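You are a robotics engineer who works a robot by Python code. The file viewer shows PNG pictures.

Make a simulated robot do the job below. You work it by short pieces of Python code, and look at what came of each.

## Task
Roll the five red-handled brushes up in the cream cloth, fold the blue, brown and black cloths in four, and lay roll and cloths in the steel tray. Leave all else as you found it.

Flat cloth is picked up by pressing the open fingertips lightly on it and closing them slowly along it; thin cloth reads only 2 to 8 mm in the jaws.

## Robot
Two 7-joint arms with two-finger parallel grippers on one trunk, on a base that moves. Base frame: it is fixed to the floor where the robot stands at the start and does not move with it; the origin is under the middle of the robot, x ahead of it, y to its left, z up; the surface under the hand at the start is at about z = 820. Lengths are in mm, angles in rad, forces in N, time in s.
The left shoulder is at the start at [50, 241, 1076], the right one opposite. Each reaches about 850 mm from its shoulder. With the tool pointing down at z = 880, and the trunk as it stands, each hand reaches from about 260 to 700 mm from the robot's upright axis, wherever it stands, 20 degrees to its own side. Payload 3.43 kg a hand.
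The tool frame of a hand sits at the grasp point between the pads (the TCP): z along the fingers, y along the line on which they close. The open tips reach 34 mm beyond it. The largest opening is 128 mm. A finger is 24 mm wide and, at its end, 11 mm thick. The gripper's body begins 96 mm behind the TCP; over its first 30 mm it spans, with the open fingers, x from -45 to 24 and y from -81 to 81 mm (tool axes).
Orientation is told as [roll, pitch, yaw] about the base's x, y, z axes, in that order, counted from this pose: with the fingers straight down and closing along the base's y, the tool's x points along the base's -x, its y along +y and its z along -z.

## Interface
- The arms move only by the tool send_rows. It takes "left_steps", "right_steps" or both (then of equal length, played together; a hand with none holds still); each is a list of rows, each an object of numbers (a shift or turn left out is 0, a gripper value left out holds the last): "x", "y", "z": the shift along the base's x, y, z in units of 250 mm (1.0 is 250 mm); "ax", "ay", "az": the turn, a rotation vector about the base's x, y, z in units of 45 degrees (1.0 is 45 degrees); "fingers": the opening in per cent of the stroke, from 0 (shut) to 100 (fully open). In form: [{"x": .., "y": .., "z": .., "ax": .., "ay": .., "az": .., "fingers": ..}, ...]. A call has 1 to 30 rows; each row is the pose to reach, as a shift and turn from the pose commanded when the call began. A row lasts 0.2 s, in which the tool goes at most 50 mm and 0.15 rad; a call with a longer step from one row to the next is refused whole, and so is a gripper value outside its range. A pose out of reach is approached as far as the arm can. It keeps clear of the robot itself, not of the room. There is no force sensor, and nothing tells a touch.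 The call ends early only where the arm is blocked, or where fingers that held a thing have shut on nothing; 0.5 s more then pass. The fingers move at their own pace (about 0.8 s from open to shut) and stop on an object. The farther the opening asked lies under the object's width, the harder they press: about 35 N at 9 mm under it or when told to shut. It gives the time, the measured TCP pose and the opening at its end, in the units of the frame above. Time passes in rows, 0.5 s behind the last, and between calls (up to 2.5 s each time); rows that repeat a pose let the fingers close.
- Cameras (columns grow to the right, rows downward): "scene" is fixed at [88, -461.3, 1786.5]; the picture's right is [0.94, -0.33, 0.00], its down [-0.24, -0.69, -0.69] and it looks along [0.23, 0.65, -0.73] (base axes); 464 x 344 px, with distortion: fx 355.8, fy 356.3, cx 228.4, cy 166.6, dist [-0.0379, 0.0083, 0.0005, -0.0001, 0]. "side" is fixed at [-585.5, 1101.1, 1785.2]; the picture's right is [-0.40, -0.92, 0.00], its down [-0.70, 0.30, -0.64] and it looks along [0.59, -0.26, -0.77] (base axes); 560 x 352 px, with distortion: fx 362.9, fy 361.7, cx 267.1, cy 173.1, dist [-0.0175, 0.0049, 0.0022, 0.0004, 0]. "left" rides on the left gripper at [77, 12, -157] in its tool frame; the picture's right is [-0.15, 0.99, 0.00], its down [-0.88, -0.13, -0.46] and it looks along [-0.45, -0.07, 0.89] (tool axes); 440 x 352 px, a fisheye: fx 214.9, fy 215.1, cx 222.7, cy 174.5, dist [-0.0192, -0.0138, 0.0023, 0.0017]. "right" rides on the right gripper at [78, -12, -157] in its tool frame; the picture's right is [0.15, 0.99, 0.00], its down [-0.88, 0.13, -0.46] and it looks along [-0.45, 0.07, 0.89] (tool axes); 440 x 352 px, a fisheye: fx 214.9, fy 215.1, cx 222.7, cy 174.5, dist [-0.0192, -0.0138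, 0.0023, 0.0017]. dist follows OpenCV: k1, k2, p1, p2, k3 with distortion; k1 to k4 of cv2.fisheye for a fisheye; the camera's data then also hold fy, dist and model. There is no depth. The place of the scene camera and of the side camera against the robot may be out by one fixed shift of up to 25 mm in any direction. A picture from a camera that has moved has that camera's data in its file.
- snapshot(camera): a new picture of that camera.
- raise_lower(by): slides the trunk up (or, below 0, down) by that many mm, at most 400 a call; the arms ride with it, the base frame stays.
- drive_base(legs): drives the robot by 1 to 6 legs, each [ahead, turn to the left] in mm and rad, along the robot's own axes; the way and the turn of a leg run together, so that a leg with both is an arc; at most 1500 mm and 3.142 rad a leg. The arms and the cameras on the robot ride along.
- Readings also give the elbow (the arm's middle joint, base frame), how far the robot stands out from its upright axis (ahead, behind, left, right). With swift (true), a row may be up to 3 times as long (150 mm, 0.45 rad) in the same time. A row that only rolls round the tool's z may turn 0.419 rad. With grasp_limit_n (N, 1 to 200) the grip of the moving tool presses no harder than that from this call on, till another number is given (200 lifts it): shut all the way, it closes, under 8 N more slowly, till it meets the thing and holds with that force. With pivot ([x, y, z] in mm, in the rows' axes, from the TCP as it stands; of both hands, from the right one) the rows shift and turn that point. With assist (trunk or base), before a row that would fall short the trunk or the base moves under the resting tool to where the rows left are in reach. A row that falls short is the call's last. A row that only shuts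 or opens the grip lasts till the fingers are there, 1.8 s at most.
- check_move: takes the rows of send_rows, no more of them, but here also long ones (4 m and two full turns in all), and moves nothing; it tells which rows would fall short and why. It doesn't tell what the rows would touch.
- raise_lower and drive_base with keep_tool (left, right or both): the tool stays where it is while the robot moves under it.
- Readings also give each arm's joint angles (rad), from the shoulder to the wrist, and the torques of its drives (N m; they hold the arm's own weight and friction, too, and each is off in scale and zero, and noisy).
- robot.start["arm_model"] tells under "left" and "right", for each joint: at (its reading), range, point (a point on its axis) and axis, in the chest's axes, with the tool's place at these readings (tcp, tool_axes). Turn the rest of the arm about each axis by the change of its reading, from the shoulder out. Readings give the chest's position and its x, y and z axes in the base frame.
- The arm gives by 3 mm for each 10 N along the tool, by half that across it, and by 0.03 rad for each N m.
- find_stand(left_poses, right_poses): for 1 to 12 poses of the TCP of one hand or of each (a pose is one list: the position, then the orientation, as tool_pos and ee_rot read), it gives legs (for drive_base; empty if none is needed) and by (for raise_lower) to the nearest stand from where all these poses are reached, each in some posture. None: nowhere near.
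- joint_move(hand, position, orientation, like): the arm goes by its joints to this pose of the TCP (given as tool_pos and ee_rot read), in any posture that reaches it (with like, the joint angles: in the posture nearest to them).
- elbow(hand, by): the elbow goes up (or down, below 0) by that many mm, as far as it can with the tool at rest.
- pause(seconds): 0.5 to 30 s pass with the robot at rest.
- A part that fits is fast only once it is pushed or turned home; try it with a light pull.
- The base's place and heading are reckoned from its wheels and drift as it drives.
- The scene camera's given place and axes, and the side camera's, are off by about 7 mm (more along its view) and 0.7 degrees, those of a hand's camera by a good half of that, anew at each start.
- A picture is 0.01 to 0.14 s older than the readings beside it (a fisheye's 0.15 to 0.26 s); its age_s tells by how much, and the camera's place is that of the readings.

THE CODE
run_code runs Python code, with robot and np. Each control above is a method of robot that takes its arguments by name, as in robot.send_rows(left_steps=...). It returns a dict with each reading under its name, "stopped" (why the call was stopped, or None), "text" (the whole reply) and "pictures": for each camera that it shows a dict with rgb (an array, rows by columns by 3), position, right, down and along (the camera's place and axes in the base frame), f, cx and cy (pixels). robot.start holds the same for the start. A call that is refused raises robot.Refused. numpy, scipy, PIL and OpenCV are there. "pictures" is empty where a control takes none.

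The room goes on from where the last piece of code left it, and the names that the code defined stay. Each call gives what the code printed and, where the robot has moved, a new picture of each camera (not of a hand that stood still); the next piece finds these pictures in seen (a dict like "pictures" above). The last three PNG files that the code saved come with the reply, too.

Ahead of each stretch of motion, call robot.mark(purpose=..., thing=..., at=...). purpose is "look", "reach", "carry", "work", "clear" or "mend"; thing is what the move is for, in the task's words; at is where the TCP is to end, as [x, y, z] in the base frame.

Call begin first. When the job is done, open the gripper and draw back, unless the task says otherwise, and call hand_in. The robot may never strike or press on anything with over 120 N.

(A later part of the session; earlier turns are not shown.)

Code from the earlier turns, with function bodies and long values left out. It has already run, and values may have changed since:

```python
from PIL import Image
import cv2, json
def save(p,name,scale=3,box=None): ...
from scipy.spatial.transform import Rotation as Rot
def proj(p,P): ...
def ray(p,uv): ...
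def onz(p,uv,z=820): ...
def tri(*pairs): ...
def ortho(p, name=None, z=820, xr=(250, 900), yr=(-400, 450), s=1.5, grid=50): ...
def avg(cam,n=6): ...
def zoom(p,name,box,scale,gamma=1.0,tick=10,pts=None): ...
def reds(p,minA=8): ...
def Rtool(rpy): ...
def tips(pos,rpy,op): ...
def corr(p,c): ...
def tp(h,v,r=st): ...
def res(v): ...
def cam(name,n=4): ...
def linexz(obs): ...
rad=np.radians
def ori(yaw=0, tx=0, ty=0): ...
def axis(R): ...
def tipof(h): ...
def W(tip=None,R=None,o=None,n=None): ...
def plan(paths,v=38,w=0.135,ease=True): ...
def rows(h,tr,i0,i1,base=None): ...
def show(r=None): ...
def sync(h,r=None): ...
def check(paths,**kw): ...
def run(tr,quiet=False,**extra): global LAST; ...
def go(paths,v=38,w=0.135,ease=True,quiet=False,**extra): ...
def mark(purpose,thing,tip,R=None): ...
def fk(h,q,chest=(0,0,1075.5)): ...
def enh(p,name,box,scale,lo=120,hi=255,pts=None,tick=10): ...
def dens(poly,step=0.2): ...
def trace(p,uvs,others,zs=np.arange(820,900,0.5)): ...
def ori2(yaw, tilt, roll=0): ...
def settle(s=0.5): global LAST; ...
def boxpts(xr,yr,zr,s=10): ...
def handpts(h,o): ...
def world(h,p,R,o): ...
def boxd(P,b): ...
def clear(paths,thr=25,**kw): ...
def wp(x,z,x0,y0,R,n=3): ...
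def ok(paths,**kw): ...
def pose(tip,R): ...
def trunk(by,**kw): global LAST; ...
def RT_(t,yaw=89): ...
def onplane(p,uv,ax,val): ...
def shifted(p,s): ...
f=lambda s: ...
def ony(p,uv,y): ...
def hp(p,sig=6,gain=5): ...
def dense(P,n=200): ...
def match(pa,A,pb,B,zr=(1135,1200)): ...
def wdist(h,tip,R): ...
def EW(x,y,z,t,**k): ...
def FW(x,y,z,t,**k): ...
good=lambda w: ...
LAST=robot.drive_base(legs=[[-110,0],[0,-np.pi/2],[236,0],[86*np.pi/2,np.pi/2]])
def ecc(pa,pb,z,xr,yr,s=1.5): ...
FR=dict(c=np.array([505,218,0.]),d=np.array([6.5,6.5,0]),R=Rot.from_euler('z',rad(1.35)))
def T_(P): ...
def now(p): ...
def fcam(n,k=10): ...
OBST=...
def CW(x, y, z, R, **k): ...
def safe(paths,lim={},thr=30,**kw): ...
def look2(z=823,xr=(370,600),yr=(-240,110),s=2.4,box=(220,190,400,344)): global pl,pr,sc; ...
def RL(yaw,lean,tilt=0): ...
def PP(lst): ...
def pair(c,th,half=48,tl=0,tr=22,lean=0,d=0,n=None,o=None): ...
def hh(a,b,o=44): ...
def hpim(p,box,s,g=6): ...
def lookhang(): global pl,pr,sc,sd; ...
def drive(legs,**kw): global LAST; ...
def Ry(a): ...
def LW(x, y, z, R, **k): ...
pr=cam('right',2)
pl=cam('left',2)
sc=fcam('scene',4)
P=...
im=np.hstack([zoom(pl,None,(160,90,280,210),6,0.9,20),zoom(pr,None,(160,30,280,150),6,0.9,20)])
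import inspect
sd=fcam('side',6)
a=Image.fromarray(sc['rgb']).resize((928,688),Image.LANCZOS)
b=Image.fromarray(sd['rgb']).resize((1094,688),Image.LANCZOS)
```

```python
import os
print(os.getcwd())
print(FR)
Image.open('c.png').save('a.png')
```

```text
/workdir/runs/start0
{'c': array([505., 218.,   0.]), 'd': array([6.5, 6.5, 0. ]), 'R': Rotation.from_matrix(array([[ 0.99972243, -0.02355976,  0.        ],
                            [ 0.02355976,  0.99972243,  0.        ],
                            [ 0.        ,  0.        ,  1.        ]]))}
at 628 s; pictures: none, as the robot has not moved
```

View /workdir/runs/start0/c.png

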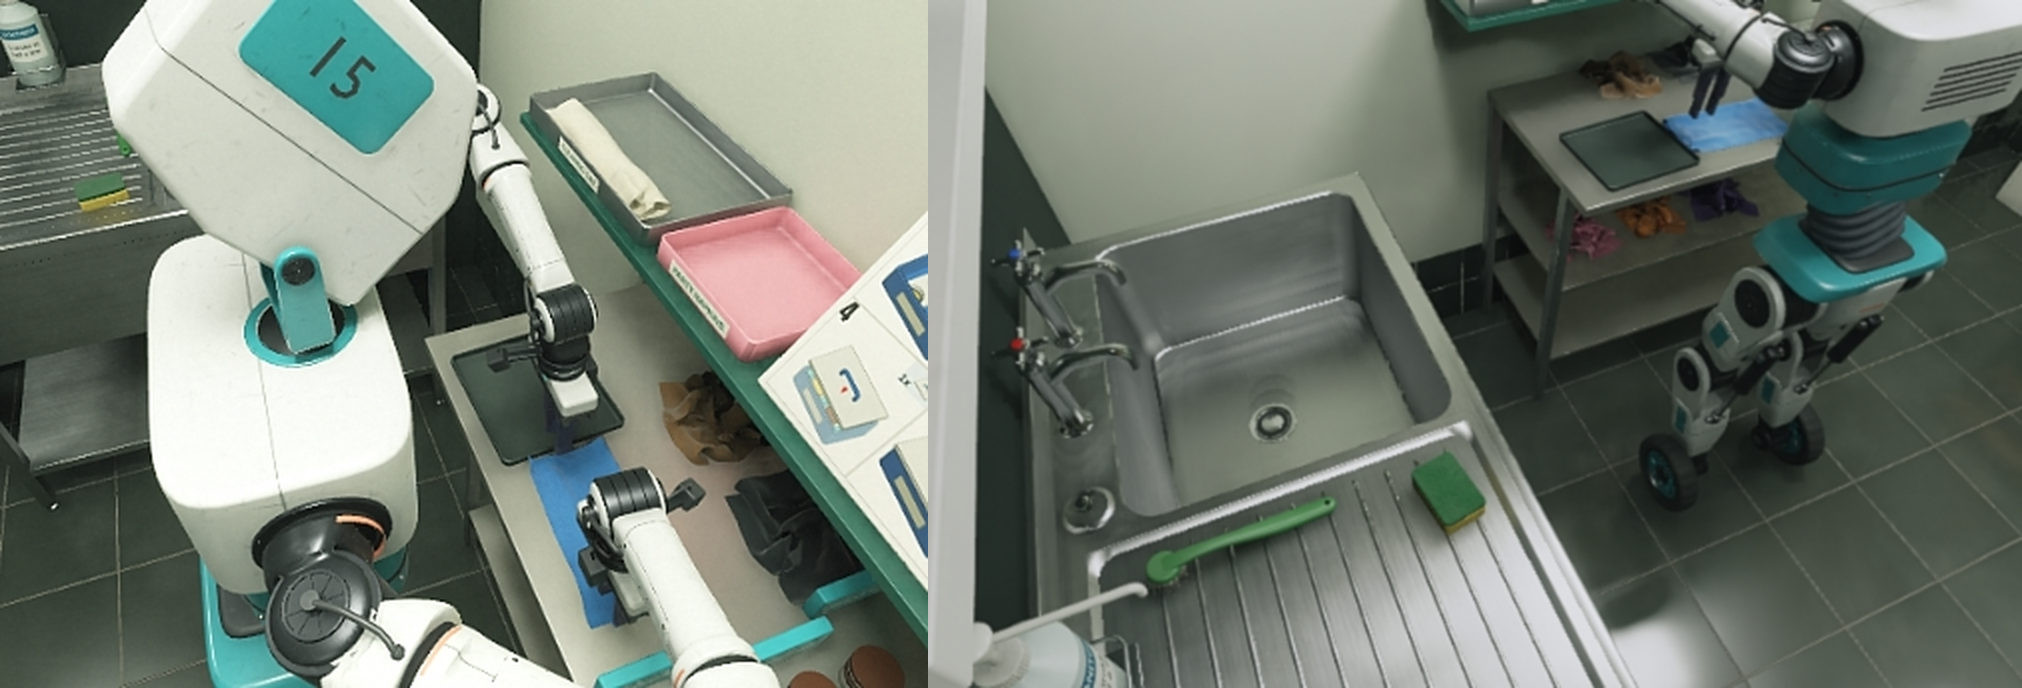

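```python
def pinchpair(xl,xr,y,tl,tr,z=821.3,o=42,n=None,dz=0):
    return LW(xl,y,z+dz,ori2(0,tl),o=o,n=n),LW(xr,y,z+dz,ori2(-180,tr),o=o,n=n)
def obs(h,w,o=42):
    P=world(h,np.array(w['tip'])-34*axis(w['R']),w['R'],o)
    return {k:round(boxd(P,b)) for k,b in OBST.items() if boxd(P,b)<45}
for xl in (532,540):
  for xr in (442,):
    for tl in (0,-4,-8):
        for tr in (35,40,45,50):
            a,b=pinchpair(xl,xr,-50,tl,tr)
            print(xl,xr,tl,tr,np.round(a['tip']),np.round(b['tip']),hh(a,b),obs('left',a),obs('right',b),wdist('left',a['tip'],a['R']),wdist('right',b['tip'],b['R']))
```

```text
532 442 0 35 [532. -50. 821.] [452. -50. 828.] 10.9 {'shelf': 18, 'pink': 42, 'card': 44} {} 536.0 320.0
532 442 0 40 [532. -50. 821.] [451. -50. 829.] 28.4 {'shelf': 18, 'pink': 42, 'card': 44} {'chest': 42} 536.0 316.0
532 442 0 45 [532. -50. 821.] [450. -50. 830.] 45.5 {'shelf': 18, 'pink': 42, 'card': 44} {'chest': 24} 536.0 316.0
532 442 0 50 [532. -50. 821.] [450. -50. 830.] 62.7 {'shelf': 18, 'pink': 42, 'card': 44} {'chest': 7} 536.0 319.0
532 442 -4 35 [544. -50. 822.] [452. -50. 828.] 8.0 {'shelf': 25} {} 530.0 320.0
532 442 -4 40 [544. -50. 822.] [451. -50. 829.] 25.6 {'shelf': 25} {'chest': 42} 530.0 316.0
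532 442 -4 45 [544. -50. 822.] [450. -50. 830.] 43.2 {'shelf': 25} {'chest': 24} 530.0 316.0
532 442 -4 50 [544. -50. 822.] [450. -50. 830.] 60.9 {'shelf': 25} {'chest': 7} 530.0 319.0
532 442 -8 35 [544. -50. 823.] [452. -50. 828.] 4.2 {'shelf': 42} {} 516.0 320.0
532 442 -8 40 [544. -50. 823.] [451. -50. 829.] 13.8 {'shelf': 42} {'chest': 42} 516.0 316.0
532 442 -8 45 [544. -50. 823.] [450. -50. 830.] 29.5 {'shelf': 42} {'chest': 24} 516.0 316.0
532 442 -8 50 [544. -50. 823.] [450. -50. 830.] 46.4 {'shelf': 42} {'chest': 7} 516.0 319.0
540 442 0 35 [540. -50. 821.] [452. -50. 828.] 18.6 {'shelf': 12, 'pink': 35, 'card': 38} {} 542.0 320.0
540 442 0 40 [540. -50. 821.] [451. -50. 829.] 36.3 {'shelf': 12, 'pink': 35, 'card': 38} {'chest': 42} 542.0 316.0
540 442 0 45 [540. -50. 821.] [450. -50. 830.] 53.5 {'shelf': 12, 'pink': 35, 'card': 38} {'chest': 24} 542.0 316.0
540 442 0 50 [540. -50. 821.] [450. -50. 830.] 70.7 {'shelf': 12, 'pink': 35, 'card': 38} {'chest': 7} 542.0 319.0
540 442 -4 35 [552. -50. 822.] [452. -50. 828.] 15.9 {'shelf': 18, 'pink': 40, 'card': 43} {} 537.0 320.0
540 442 -4 40 [552. -50. 822.] [451. -50. 829.] 33.6 {'shelf': 18, 'pink': 40, 'card': 43} {'chest': 42} 537.0 316.0
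540 442 -4 45 [552. -50. 822.] [450. -50. 830.] 51.2 {'shelf': 18, 'pink': 40, 'card': 43} {'chest': 24} 537.0 316.0
540 442 -4 50 [552. -50. 822.] [450. -50. 830.] 68.8 {'shelf': 18, 'pink': 40, 'card': 43} {'chest': 7} 537.0 319.0
540 442 -8 35 [552. -50. 823.] [452. -50. 828.] 9.6 {'shelf': 35} {} 522.0 320.0
540 442 -8 40 [552. -50. 823.] [451. -50. 829.] 21.0 {'shelf': 35} {'chest': 42} 522.0 316.0
540 442 -8 45 [552. -50. 823.] [450. -50. 830.] 37.4 {'shelf': 35} {'chest': 24} 522.0 316.0
540 442 -8 50 [552. -50. 823.] [450. -50. 830.] 54.4 {'shelf': 35} {'chest': 7} 522.0 319.0
at 628 s; pictures: none, as the robot has not moved
```

```python
TR=dict(tf=((598,610),(175,562),(1143,1182)),tb=((838,850),(175,562),(1143,1182)),tr=((598,848),(175,187),(1143,1182)),tl=((598,848),(556,568),(1143,1182)),floor=((598,848),(175,562),(1135,1145)),roll=((607,677),(232,528),(1143,1184)))
if 'tray' in OBST:
    TRAYBOX=OBST.pop('tray');OBST.update(TR)
A0=LW(538,-50,821.3,ori2(0,-1.0));B0=LW(443,-47.5,821.3,ori2(-180,41))
A0=W((538,-50,821.5),ori2(0,-1.0))
C0=np.array([483,-48.5,821.3])
def rig(c,th,lean=0,n=None,o=None,dl=0,dr=0,oo=None):
    u=np.array([np.cos(rad(th)),np.sin(rad(th)),0])
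    Q=Rot.from_rotvec(-rad(lean)*u)*Rot.from_euler('z',rad(th))
    out=[]
    for w,d in ((A0,dl),(B0,dr)):
        out.append(W(np.array(c,float)+Q.apply(np.array(w['tip'])-C0),Q*w['R']*Ry(d),o=o,n=n))
    return tuple(out)
def back(ws,base):
    # world waypoints for a future base pose -> the same arm pose at the present base pose
    b0=np.array(LAST['robot x, y, heading']);Rz=Rot.from_euler('z',b0[2]-base[2])
    return tuple(W(Rz.apply(np.array(w['tip'])-[base[0],base[1],0])+[b0[0],b0[1],0],Rz*w['R'],o=w['o'],n=w['n']) for w in ws)
def after(pos,legs):
    x,y,h=pos
    for d,t in legs:
        if abs(t)<1e-6: x+=d*np.cos(h);y+=d*np.sin(h)
        else: r=d/t;x+=r*(np.sin(h+t)-np.sin(h));y+=-r*(np.cos(h+t)-np.cos(h));h+=t
    return np.array([x,y,h])
print(A0['tip'],B0['tip'],hh(A0,B0))
app=[(W((505,5,878),ori2(0,-2),o=42),W((438,-115,882),ori2(-180,33),o=42)),rig(C0+[0,0,24],0,o=42),rig(C0,0,n=3)]
safe(PP(app),thr=60)
lift=[rig(C0+[-2,0,60],0,o=0),rig(C0+[-6,0,128],0),rig((470,-10,1060),35,5),rig((470,80,1220),75,25),rig((500,150,1345),100,45)]
clear(PP(app+lift),thr=60);check(PP(app+lift))
for w in lift: print([wdist(h,x['tip'],x['R']) for h,x in zip(('left','right'),w)])
for legs in ([[85,0.45]],[[100,0.45]],[[85,0.52]],[[110,0.38]]):
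    bs=after(LAST['robot x, y, heading'],legs);print(legs,bs.round(2))
    for yc in (440,):
        for ws in (rig((795,yc,1285),90,60),rig((760,yc,1210),90,52),rig((708,yc,1158),90,42)):
            q=back(ws,bs);print([wdist(h,x['tip'],x['R']) for h,x in zip(('left','right'),q)],obs('left',ws[0],14),obs('right',ws[1],14))
```

```text
(538, -50, 821.5) [452.05651496 -47.5        829.17270835] 33.3
clearance {'hands': (19.6, 5), 'left-shelf': (9.3, 6), 'left-pink': (29.0, 6), 'left-card': (31.9, 6), 'left-dtray': (57.7, 0), 'left-table': (1.3, 9), 'right-blk1': (46.7, 0), 'right-chest': (39.2, 9), 'right-table': (1.3, 9)} of 10
Traceback (most recent call last):
  File "code211", line 26, in <module>
    safe(PP(app),thr=60)
    ~~~~^^^^^^^^^^^^^^^^
  File "code147", line 13, in safe
    assert v>=l,(k,v,i)
           ^^^^
AssertionError: ('left-shelf', 9.3, 6)
at 628 s; pictures: none, as the robot has not moved
```

```python
A0=W((537,-50,821.7),ori2(0,-3));B0=LW(443,-47.5,821.3,ori2(-180,42))
print(A0['tip'],B0['tip'],hh(A0,B0))
app=[(W((500,10,878),ori2(0,-3),o=42),W((436,-118,882),ori2(-180,36),o=42)),rig(C0+[-3,0,22],0,o=42),rig(C0,0,n=3)]
safe(PP(app),thr=60)
lift=[rig(C0+[-2,0,60],0,o=0),rig(C0+[-6,0,128],0),rig((470,-10,1060),35,5),rig((470,80,1220),75,25),rig((500,150,1345),100,45)]
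clear(PP(app+lift),thr=60);check(PP(app+lift))
for w in lift: print([wdist(h,x['tip'],x['R']) for h,x in zip(('left','right'),w)])
for legs in ([[85,0.45]],[[100,0.45]],[[85,0.52]],[[110,0.38]]):
    bs=after(LAST['robot x, y, heading'],legs);print(legs,bs.round(2))
    for yc in (440,):
        for ws in (rig((795,yc,1285),90,60),rig((760,yc,1210),90,52),rig((708,yc,1158),90,42)):
            q=back(ws,bs);print([wdist(h,x['tip'],x['R']) for h,x in zip(('left','right'),q)],obs('left',ws[0],14),obs('right',ws[1],14))
```

```text
(537, -50, 821.7) [451.91773791 -47.5        829.32956728] 28.4
clearance {'hands': (17.8, 5), 'left-shelf': (22.9, 7), 'left-pink': (41.9, 6), 'left-card': (45.1, 6), 'left-dtray': (56.8, 1), 'left-table': (1.1, 9), 'right-blk1': (46.1, 0), 'right-chest': (32.5, 6), 'right-table': (1.3, 9)} of 10
10 rows: every row is in reach
clearance {'hands': (17.8, 5), 'left-shelf': (3.8, 16), 'left-pink': (13.1, 18), 'left-card': (17.5, 18), 'left-dtray': (56.8, 1), 'left-table': (1.1, 9), 'right-blk1': (46.1, 0), 'right-chest': (28.9, 15), 'right-table': (1.3, 9)} of 32
32 rows: right hand would fall short: row 17, 18, 19, 20, 21 (row 17: joint 4 at its end (1 is at the shoulder); short by 22.0 mm and 0.122 rad; another posture of the arm reaches the last pose; with assist the robot looks for a place from which the rows are in reach)
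[515.0, 284.0]
[507.0, 255.0]
[451.0, 224.0]
[369.0, 322.0]
[380.0, 422.0]
[[85, 0.45]] [134.7   37.05   0.41]
[553.0, 541.0] {'wall': 40} {'wall': 42}
[527.0, 517.0] {'tf': 42, 'roll': 40} {'shelf': 44, 'tf': 30, 'floor': 44, 'roll': 5}
[504.0, 495.0] {'shelf': 2, 'tf': 33, 'floor': 2, 'roll': 0} {'shelf': 0, 'tf': 0, 'floor': 0, 'roll': 0}
[[100, 0.45]] [149.31  39.83   0.41]
[539.0, 530.0] {'wall': 40} {'wall': 42}
[513.0, 506.0] {'tf': 42, 'roll': 40} {'shelf': 44, 'tf': 30, 'floor': 44, 'roll': 5}
[491.0, 485.0] {'shelf': 2, 'tf': 33, 'floor': 2, 'roll': 0} {'shelf': 0, 'tf': 0, 'floor': 0, 'roll': 0}
[[85, 0.52]] [133.86  39.89   0.48]
[568.0, 523.0] {'wall': 40} {'wall': 42}
[542.0, 498.0] {'tf': 42, 'roll': 40} {'shelf': 44, 'tf': 30, 'floor': 44, 'roll': 5}
[520.0, 477.0] {'shelf': 2, 'tf': 33, 'floor': 2, 'roll': 0} {'shelf': 0, 'tf': 0, 'floor': 0, 'roll': 0}
[[110, 0.38]] [159.96  37.96   0.34]
[516.0, 541.0] {'wall': 40} {'wall': 42}
[489.0, 517.0] {'tf': 42, 'roll': 40} {'shelf': 44, 'tf': 30, 'floor': 44, 'roll': 5}
[467.0, 497.0] {'shelf': 2, 'tf': 33, 'floor': 2, 'roll': 0} {'shelf': 0, 'tf': 0, 'floor': 0, 'roll': 0}
at 628 s; pictures: scene, side
```

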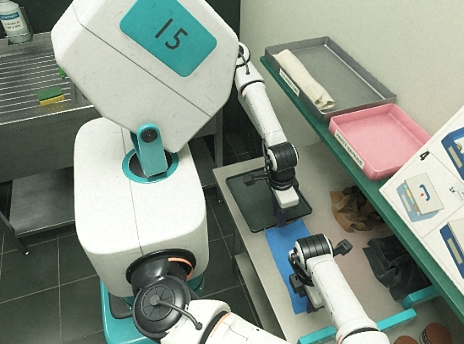

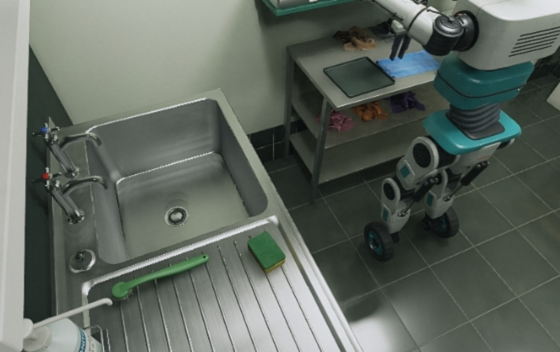

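```python
sd=fcam('side',8)
pts=[(352,y,z) for y in (401,200,0,-200) for z in (820,)]
for z in (0,100,700,800,900,1000):
    pts+=[(52+x*1.0,21+y*1.0,z) for x,y in((0,0),)]
zoom(sd,'a.png',(290,30,560,290),4,0.7,10,np.array(pts,float))
for px in ((378,243),(445,221)): print(onz(sd,px,100))
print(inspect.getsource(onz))
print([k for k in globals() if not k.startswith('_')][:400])
```

```text
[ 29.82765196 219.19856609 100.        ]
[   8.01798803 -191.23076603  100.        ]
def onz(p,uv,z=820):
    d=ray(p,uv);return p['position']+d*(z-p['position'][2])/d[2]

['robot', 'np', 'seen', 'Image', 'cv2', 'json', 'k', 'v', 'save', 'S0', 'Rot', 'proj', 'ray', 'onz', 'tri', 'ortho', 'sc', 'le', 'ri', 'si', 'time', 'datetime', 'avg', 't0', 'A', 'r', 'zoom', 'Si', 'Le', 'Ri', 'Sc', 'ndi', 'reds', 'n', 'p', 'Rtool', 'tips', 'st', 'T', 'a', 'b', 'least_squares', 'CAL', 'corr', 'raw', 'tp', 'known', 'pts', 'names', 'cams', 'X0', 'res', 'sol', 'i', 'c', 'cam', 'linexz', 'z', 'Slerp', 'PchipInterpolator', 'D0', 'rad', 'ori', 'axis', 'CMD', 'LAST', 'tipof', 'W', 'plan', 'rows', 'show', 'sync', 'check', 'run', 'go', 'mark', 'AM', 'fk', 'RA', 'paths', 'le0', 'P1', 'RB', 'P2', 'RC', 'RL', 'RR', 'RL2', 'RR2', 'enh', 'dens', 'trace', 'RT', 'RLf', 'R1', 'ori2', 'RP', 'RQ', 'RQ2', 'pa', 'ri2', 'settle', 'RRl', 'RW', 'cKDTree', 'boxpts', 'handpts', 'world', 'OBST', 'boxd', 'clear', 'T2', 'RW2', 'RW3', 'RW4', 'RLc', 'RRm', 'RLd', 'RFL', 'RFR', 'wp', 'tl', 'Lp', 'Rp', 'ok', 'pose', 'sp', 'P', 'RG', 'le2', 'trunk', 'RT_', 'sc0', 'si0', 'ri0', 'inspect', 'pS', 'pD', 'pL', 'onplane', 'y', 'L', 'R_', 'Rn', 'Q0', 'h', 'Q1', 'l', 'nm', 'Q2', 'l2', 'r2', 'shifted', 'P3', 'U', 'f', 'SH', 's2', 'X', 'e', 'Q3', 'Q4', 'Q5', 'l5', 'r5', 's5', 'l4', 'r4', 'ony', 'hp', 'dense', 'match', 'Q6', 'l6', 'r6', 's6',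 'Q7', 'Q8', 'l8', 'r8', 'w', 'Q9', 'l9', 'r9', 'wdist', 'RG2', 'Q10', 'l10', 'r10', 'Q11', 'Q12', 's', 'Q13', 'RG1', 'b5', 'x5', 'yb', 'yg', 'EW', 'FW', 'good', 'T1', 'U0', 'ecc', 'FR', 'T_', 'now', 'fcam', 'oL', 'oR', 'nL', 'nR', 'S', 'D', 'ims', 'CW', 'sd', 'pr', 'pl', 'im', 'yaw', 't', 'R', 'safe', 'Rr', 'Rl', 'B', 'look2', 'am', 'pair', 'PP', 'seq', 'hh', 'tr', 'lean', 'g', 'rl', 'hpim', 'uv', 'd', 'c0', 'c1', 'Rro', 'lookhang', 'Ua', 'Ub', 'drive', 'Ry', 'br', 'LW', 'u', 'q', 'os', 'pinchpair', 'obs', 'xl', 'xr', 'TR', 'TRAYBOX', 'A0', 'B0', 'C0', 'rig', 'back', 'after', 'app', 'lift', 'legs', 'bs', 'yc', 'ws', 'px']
at 628 s; pictures: a.png
```

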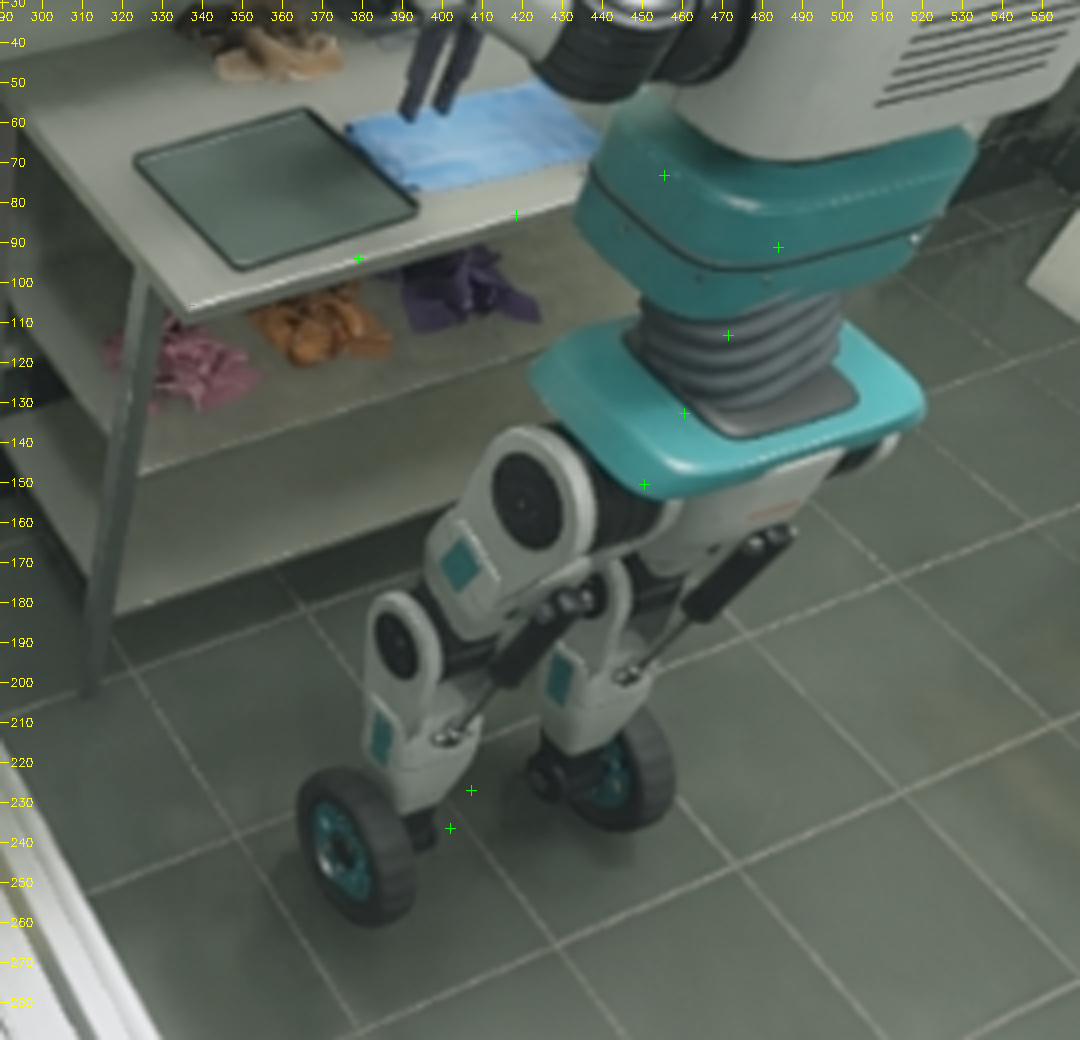

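```python
lift=[rig(C0+[-2,0,55],0,o=0),rig((472,-44,945),4),rig((453,15,1000),23,8),rig((436,85,1085),46,18),rig((455,135,1230),62,32),rig((520,150,1340),66,46),rig((610,152,1352),66,52)]
clear(PP(app+lift),thr=60);check(PP(app+lift))
for w in lift: print([wdist(h,x['tip'],x['R']) for h,x in zip(('left','right'),w)])
LEG=[[85,0.42]];bs=after(LAST['robot x, y, heading'],LEG);print(bs)
yc=430
lay=[rig((720,yc,1345),90,58),rig((790,yc,1290),90,58),rig((775,yc,1235),90,50),rig((745,yc,1198),90,40),rig((714,yc,1174),90,32)]
for ws in lay:
    q=back(ws,bs);print([wdist(h,x['tip'],x['R']) for h,x in zip(('left','right'),q)],obs('left',ws[0],14),obs('right',ws[1],14))
r=check(PP(app+lift+[back(ws,bs) for ws in lay]))
```

```text
clearance {'hands': (17.8, 5), 'left-shelf': (16.5, 15), 'left-pink': (34.6, 17), 'left-card': (35.4, 15), 'left-dtray': (56.8, 1), 'left-table': (1.1, 9), 'right-blk1': (46.1, 0), 'right-chest': (4.7, 22), 'right-table': (1.3, 9)} of 38
38 rows: right hand would fall short: row 23, 24, 25, 26, 27, 28, 29, 30 (row 23: the arm would meet the robot's body; short by 26.0 mm and 0.07 rad; another posture of the arm reaches the last pose; with assist the robot looks for a place from which the rows are in reach)
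[516.0, 286.0]
[498.0, 246.0]
[412.0, 240.0]
[326.0, 258.0]
[333.0, 332.0]
[391.0, 408.0]
[435.0, 453.0]
[135.01711813  35.82445216   0.383     ]
[515.0, 526.0] {} {}
[547.0, 544.0] {'wall': 44} {}
[545.0, 536.0] {} {'roll': 34}
[546.0, 531.0] {'shelf': 42, 'floor': 42, 'roll': 39} {'shelf': 41, 'tf': 29, 'floor': 41, 'roll': 16}
[545.0, 524.0] {'shelf': 20, 'floor': 20, 'roll': 11} {'shelf': 19, 'tf': 10, 'floor': 19, 'roll': 4}
52 rows: right hand would fall short: row 17, 18, 19, 20, 21, 22 (row 17: the arm would meet the robot's body; short by 25.0 mm and 0.052 rad; another posture of the arm reaches the last pose; with assist the robot looks for a place from which the rows are in reach)
at 628 s; pictures: scene, side
```

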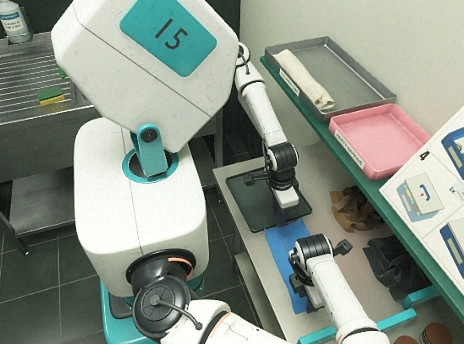

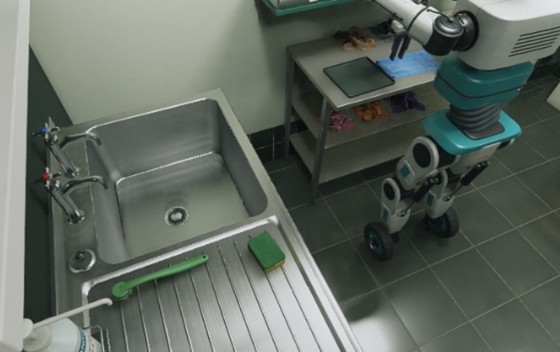

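```python
lift=[rig(C0+[-2,0,55],0,o=0),rig((473,-44,945),4),rig((463,15,1000),24,9),rig((468,80,1085),50,18),rig((490,130,1230),66,28),rig((535,150,1340),66,42),rig((615,152,1352),66,52)]
clear(PP(app+lift),thr=60);check(PP(app+lift))
for w in lift: print([wdist(h,x['tip'],x['R']) for h,x in zip(('left','right'),w)])
r=check(PP(app+lift+[back(ws,bs) for ws in lay]))
```

```text
clearance {'hands': (17.8, 5), 'left-shelf': (11.4, 17), 'left-pink': (26.9, 18), 'left-card': (31.8, 16), 'left-dtray': (56.8, 1), 'left-table': (1.1, 9), 'right-blk1': (46.1, 0), 'right-chest': (19.5, 17), 'right-table': (1.3, 9)} of 36
36 rows: every row is in reach
[516.0, 286.0]
[499.0, 247.0]
[417.0, 246.0]
[351.0, 269.0]
[372.0, 352.0]
[419.0, 425.0]
[439.0, 456.0]
50 rows: every row is in reach
at 628 s; pictures: scene, side
```

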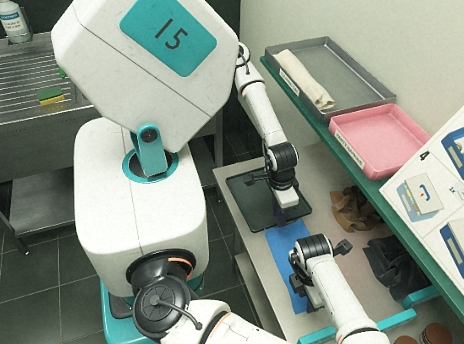

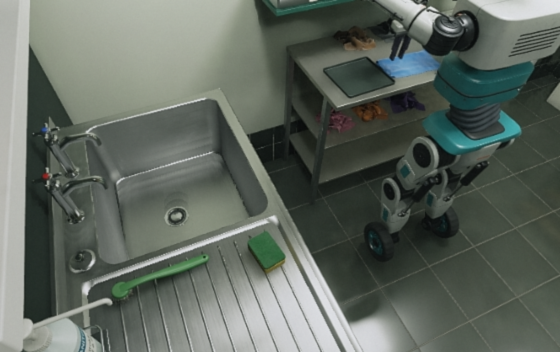

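```python
mark('reach','blue cloth',A0['tip'],A0['R'])
safe(PP(app),thr=30)
go(PP(app))
look2(823,(390,590),(-150,50),3.2)
Image.fromarray(np.hstack([cv2.resize(pl['rgb'],None,fx=1.8,fy=1.8),cv2.resize(pr['rgb'],None,fx=1.8,fy=1.8)])).save('c.png')
```

```text
clearance {'hands': (17.8, 5), 'left-shelf': (22.9, 7), 'left-table': (1.1, 9), 'right-table': (1.3, 9)} of 10
10 rows: every row is in reach
left tip [536.1 -50.5 823. ] err [-0.9 -0.3  1.3] [-0.3 -0.1 -0.3] open 41.9 elb [419.0, 212.0, 1200.0] q [ 1.51 -0.04 -1.95  1.19 -1.54  1.18 -1.86] tau [16.2 -0.1  5.  -0.8 -0.1 -0.1  0.1]
right tip [451.4 -47.4 830.4] err [-0.7  0.1  1. ] [ 0.2 -0.3 -0.2] open 41.8 elb [392.0, -289.0, 1161.0] q [ 1.4   0.22 -2.2   2.18 -2.75  1.58  2.24] tau [10.1 -0.3  4.2  2.2 -0.2  0.2  0. ]
t 630.4 chest [53.7, 16.7, 1226.0] stopped None
at 630 s; pictures: scene, right, left, side, b.png, a.png, c.png
```

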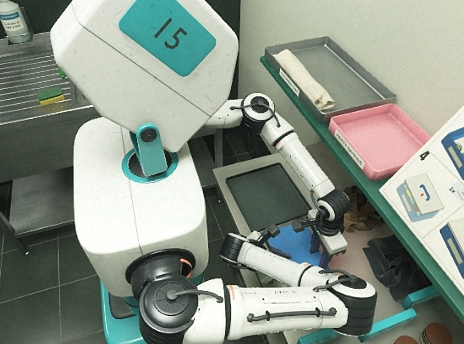

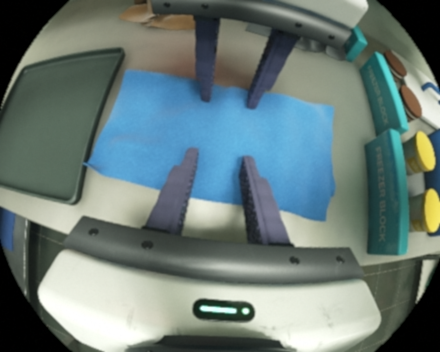

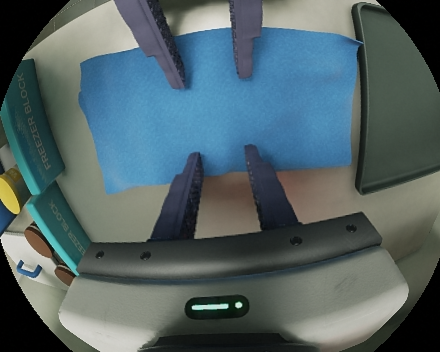

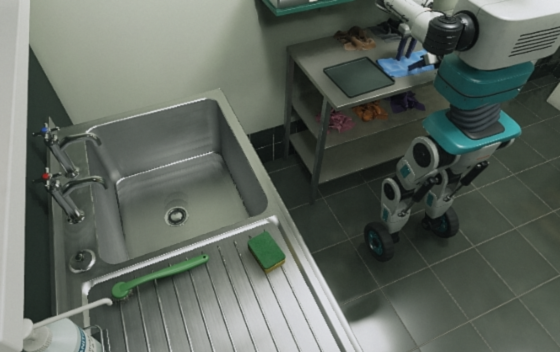

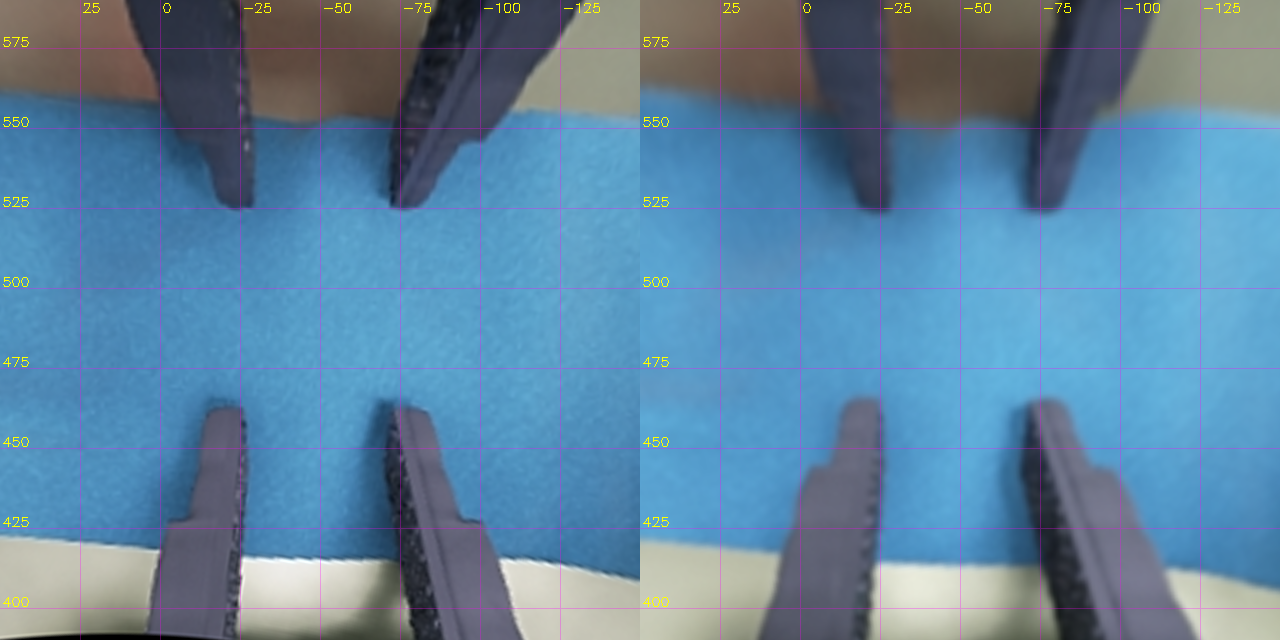

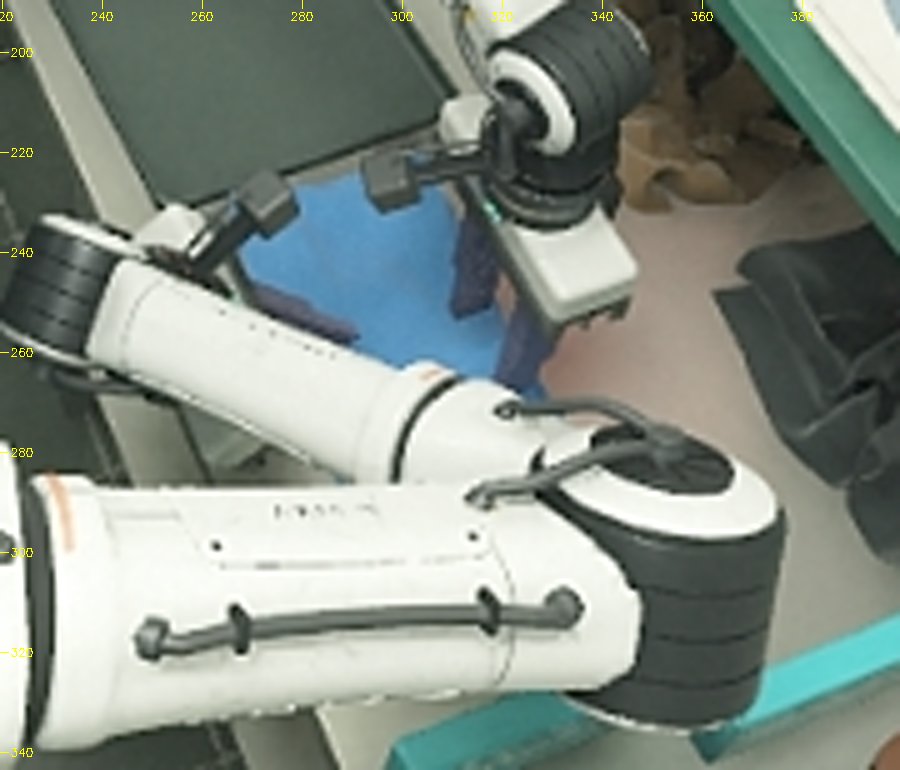

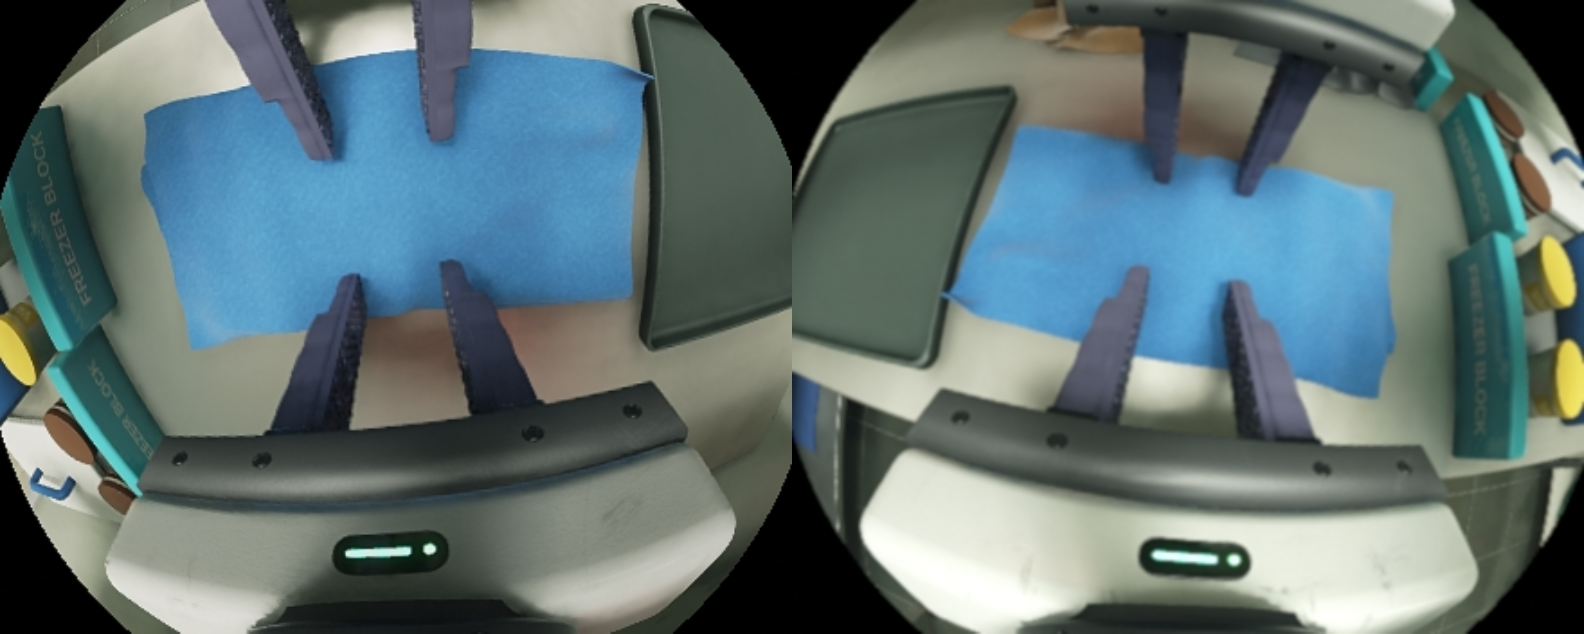

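```python
mark('work','blue cloth',A0['tip'],A0['R'])
def dn(ws,a,b,**k): return (W(np.array(ws[0]['tip'])-[0,0,a],ws[0]['R'],**k),W(np.array(ws[1]['tip'])-[0,0,b],ws[1]['R'],**k))
p0=rig(C0,0)
seq=[dn(p0,0.6,1.4,o=41,n=1),dn(p0,0.6,1.4,o=0,n=9),dn(p0,0.6,1.4,o=0,n=2),rig(C0+[-1,0,35],0,o=0,n=4)]
safe(PP(seq),thr=20)
go(PP(seq),ease=False)
def two(name='c.png',s=1.8,n=3):
    global pl,pr
    pl=cam('left',n);pr=cam('right',n)
    Image.fromarray(np.hstack([cv2.resize(p['rgb'],None,fx=s,fy=s,interpolation=cv2.INTER_CUBIC) for p in (pl,pr)])).save(name)
two()
```

```text
clearance {'hands': (28.4, 13), 'left-shelf': (19.7, 15), 'left-table': (0.5, 11), 'right-table': (-0.1, 11)} of 16
16 rows: every row is in reach
left tip [535.  -50.  857.1] err [-1.   0.1  0.4] [-0.2 -0.1  0.2] open 2.2 elb [421.0, 219.0, 1219.0] q [ 1.57 -0.02 -1.91  1.25 -1.51  1.23 -1.84] tau [16.6 -0.2  5.8 -1.6 -0.2 -0.1  0. ]
right tip [450.3 -47.5 865.1] err [-0.7 -0.2  0.7] [ 0.2 -0.1  0.2] open 3.0 elb [395.0, -295.0, 1184.0] q [ 1.47  0.24 -2.14  2.26 -2.67  1.62  2.21] tau [10.7 -0.1  4.7  1.8 -0.4  0.3  0. ]
t 645.1 chest [54.0, 16.7, 1224.9] stopped None
at 645 s; pictures: scene, right, left, side, c.png
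```

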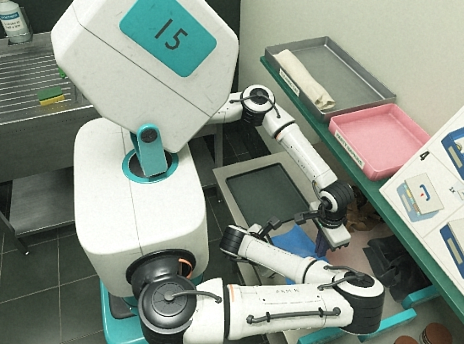

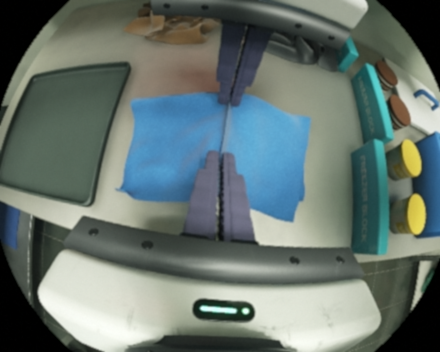

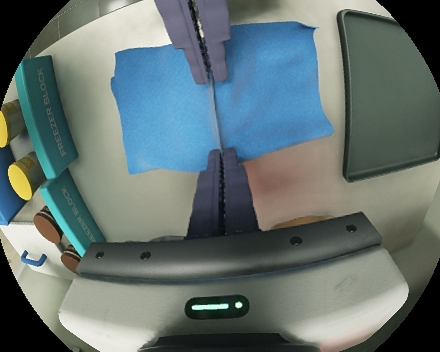

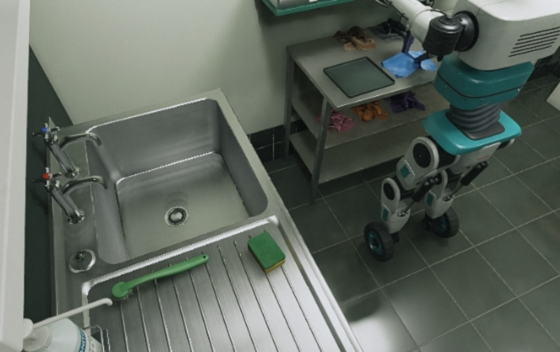

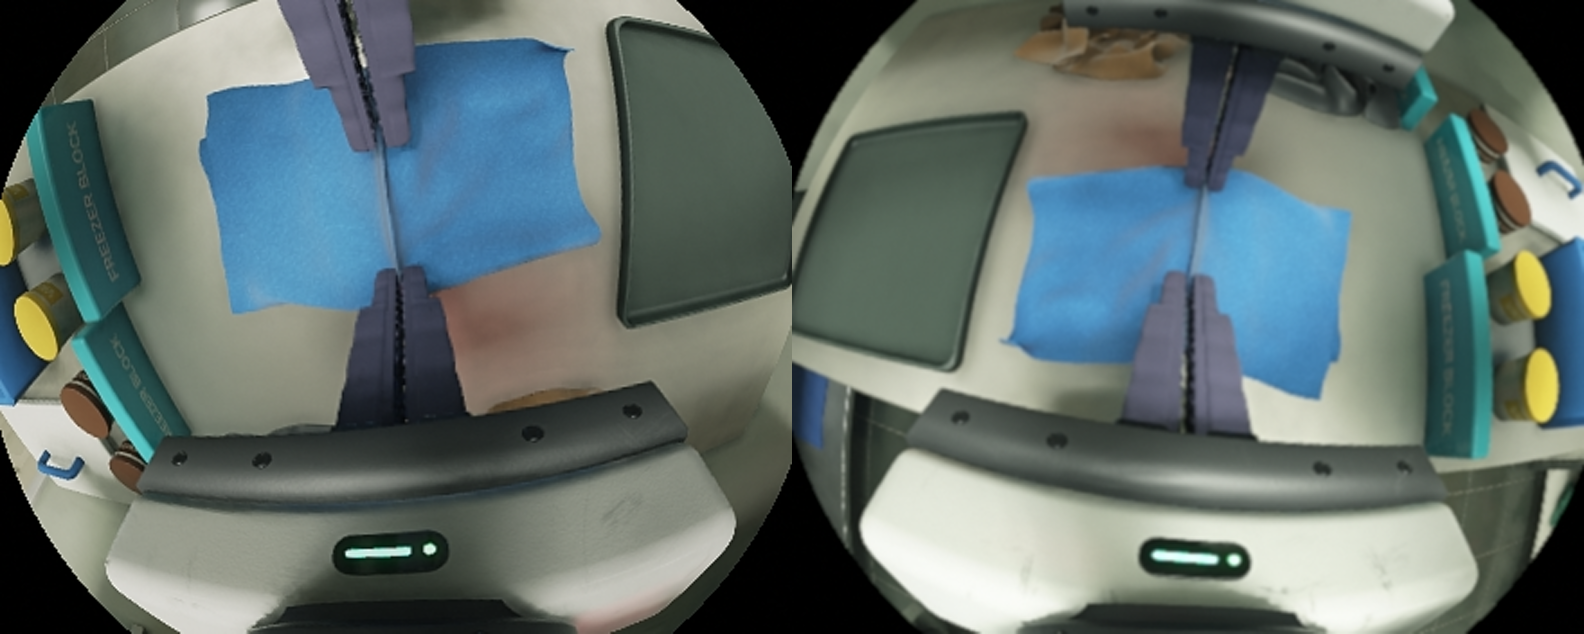

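```python
lift=[rig((474,-44,940),3,n=5),rig((461,12,1000),23,10),rig((468,80,1085),50,18,n=5)]
mark('work','blue cloth',lift[-1][0]['tip'],lift[-1][0]['R'])
safe(PP(lift),thr=30)
go(PP(lift));settle(1.0)
two()
sc=fcam('scene',4);sd=fcam('side',4)
a=zoom(sc,None,(200,100,380,300),4,0.8,20);b=zoom(sd,None,(300,0,480,200),4,0.7,20)
Image.fromarray(np.hstack([a,b])).save('a.png')
```

```text
clearance {'hands': (27.4, 11), 'left-shelf': (14.3, 6), 'right-chest': (15.9, 8)} of 14
14 rows: every row is in reach
left tip [ 502.6  120.2 1086.4] err [-1.1 -0.3  0.6] [-0.   0.1  0.2] open 2.2 elb [332.0, 447.0, 1335.0] q [ 2.06  0.76 -1.73  2.05 -1.4   1.34 -0.93] tau [13.  -1.3  5.7 -2.8 -0.6  0.   0.1]
right tip [ 444.9   58.6 1093.2] err [-0.6  0.2  0.7] [ 0.1 -0.2 -0.1] open 2.9 elb [367.0, -322.0, 1344.0] q [ 1.98  0.34 -1.65  2.36 -2.07  1.29  1.16] tau [10.2  0.6  5.4 -1.6 -0.4  0.2  0. ]
t 648.5 chest [54.1, 16.6, 1226.4] stopped None
at 650 s; pictures: scene, right, left, side, c.png, a.png
```

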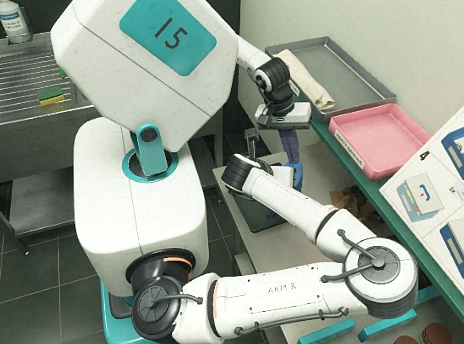

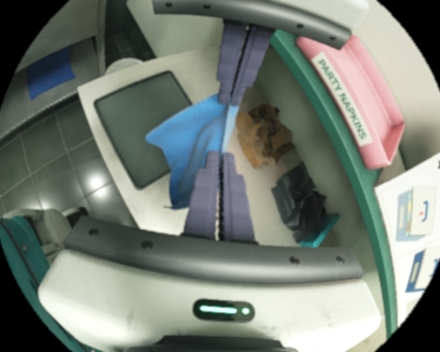

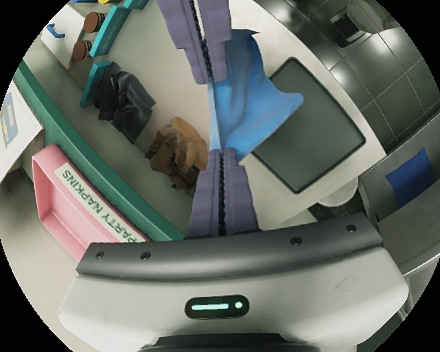

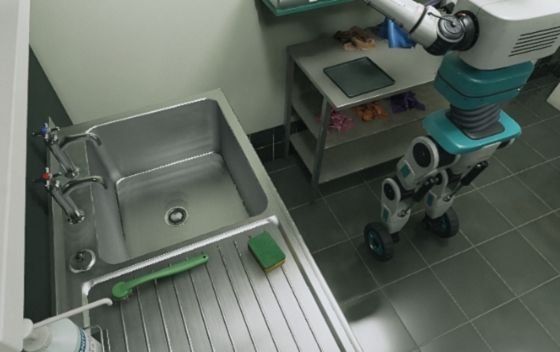

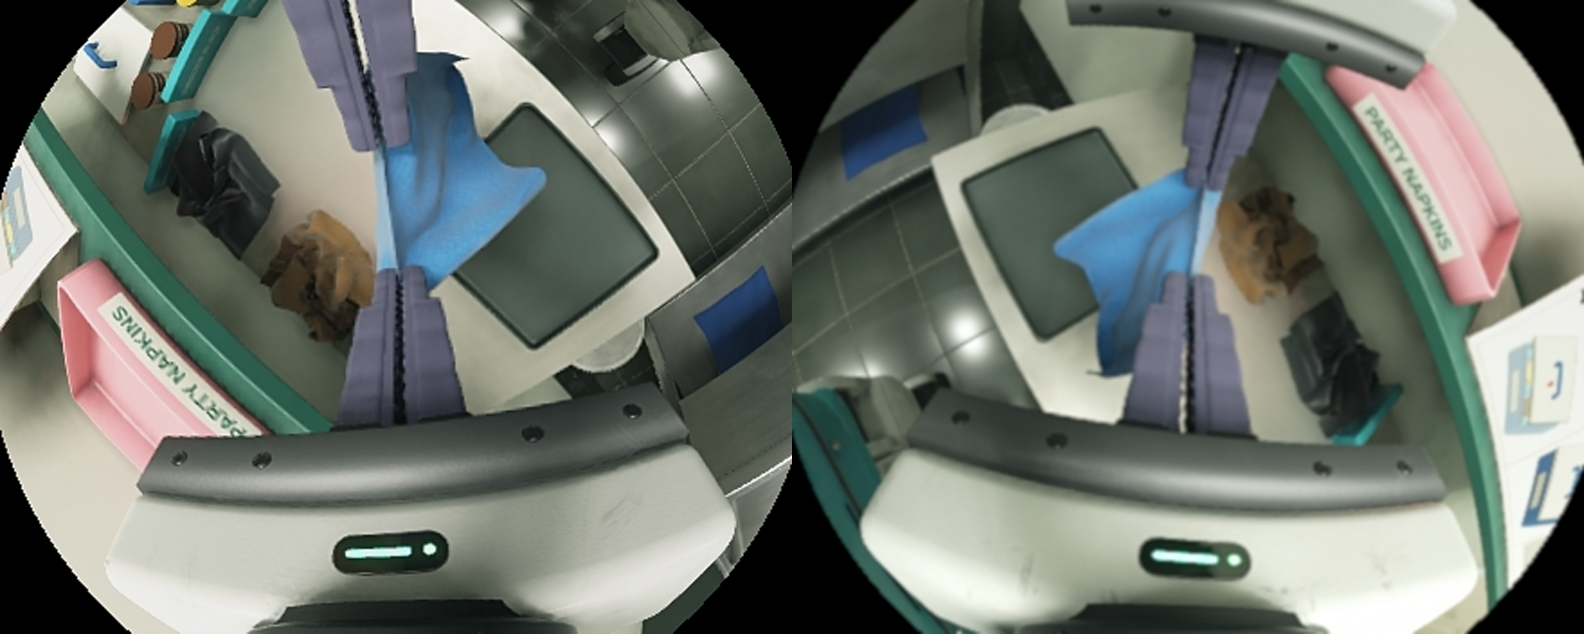

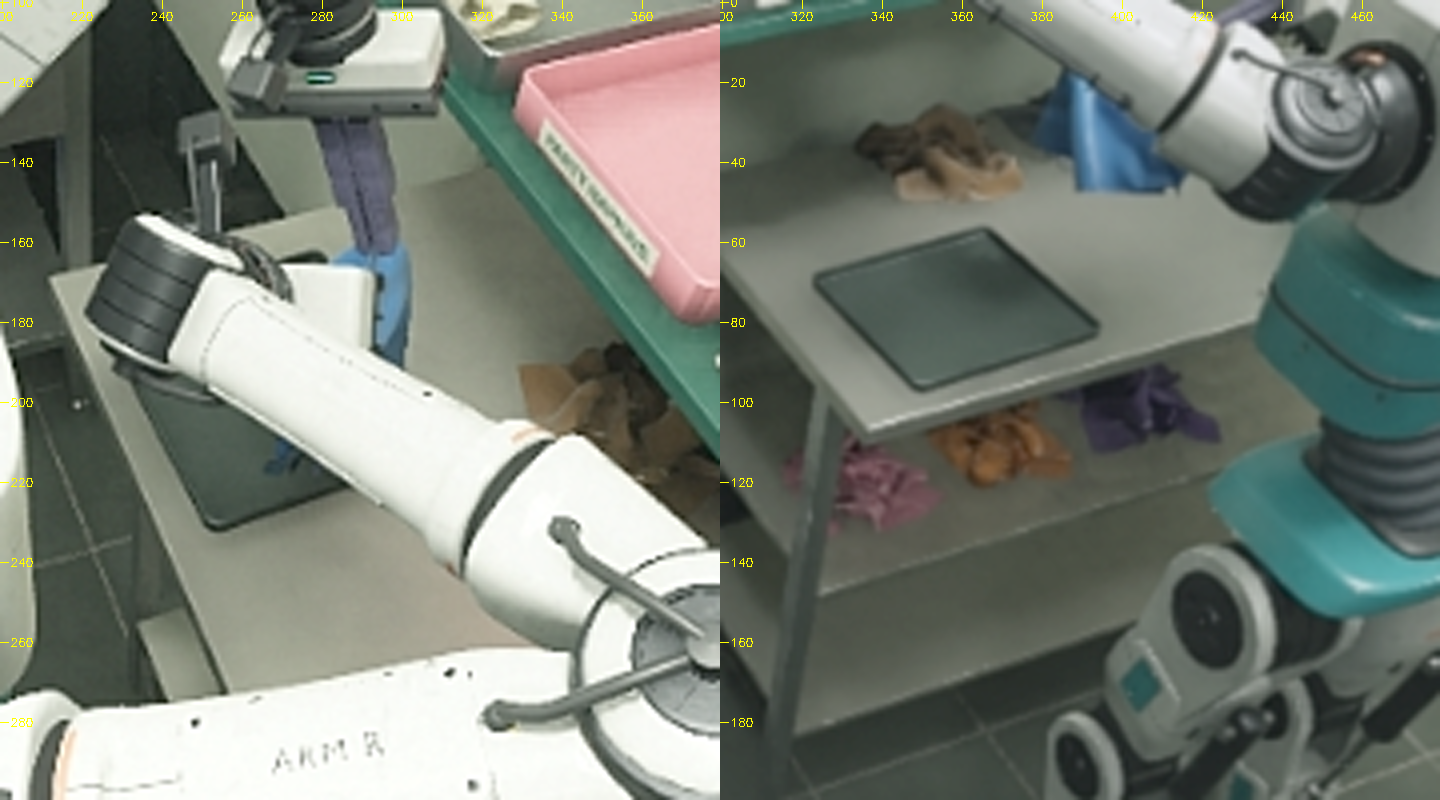

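```python
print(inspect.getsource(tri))
def loc(P,c,th):
    return Rot.from_euler('z',-rad(th)).apply(np.array(P)-c).round(0)
for a,b in (((303,98),(146,137)),((259,32),(164,208))):
    X=tri([(pl,a),(pr,b)]) if True else None
    print(X)
a=hpim(pl,(190,10,320,180),4);b=hpim(pr,(130,80,260,250),4)
Image.fromarray(np.vstack([a,b])).save('a.png')
```

```text
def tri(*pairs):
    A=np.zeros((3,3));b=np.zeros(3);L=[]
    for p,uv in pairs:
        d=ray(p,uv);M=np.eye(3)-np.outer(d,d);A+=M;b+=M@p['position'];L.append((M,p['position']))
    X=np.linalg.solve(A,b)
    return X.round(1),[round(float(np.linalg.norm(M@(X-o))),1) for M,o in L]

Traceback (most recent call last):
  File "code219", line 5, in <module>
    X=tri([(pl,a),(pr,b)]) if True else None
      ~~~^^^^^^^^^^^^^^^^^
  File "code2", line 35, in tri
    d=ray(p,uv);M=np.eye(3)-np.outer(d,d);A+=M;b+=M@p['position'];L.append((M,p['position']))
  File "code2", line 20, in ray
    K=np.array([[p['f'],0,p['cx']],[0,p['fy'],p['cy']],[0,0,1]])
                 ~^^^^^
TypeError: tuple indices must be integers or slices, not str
at 650 s; pictures: none, as the robot has not moved
```

```python
for a,b in (((303,98),(146,137)),((259,32),(164,208))):
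    X,e=tri((pl,a),(pr,b));print(X,e,loc(X,[468,80,1085],50))
a=hpim(pl,(190,10,320,180),4);b=hpim(pr,(130,80,260,250),4)
Image.fromarray(np.vstack([a,b])).save('a.png')
```

```text
[415.8 141.  998.4] [0.6, 0.6] [ 13.  79. -87.]
[395.7  43.7 970.4] [0.1, 0.1] [ -74.   32. -115.]
at 650 s; pictures: a.png
```

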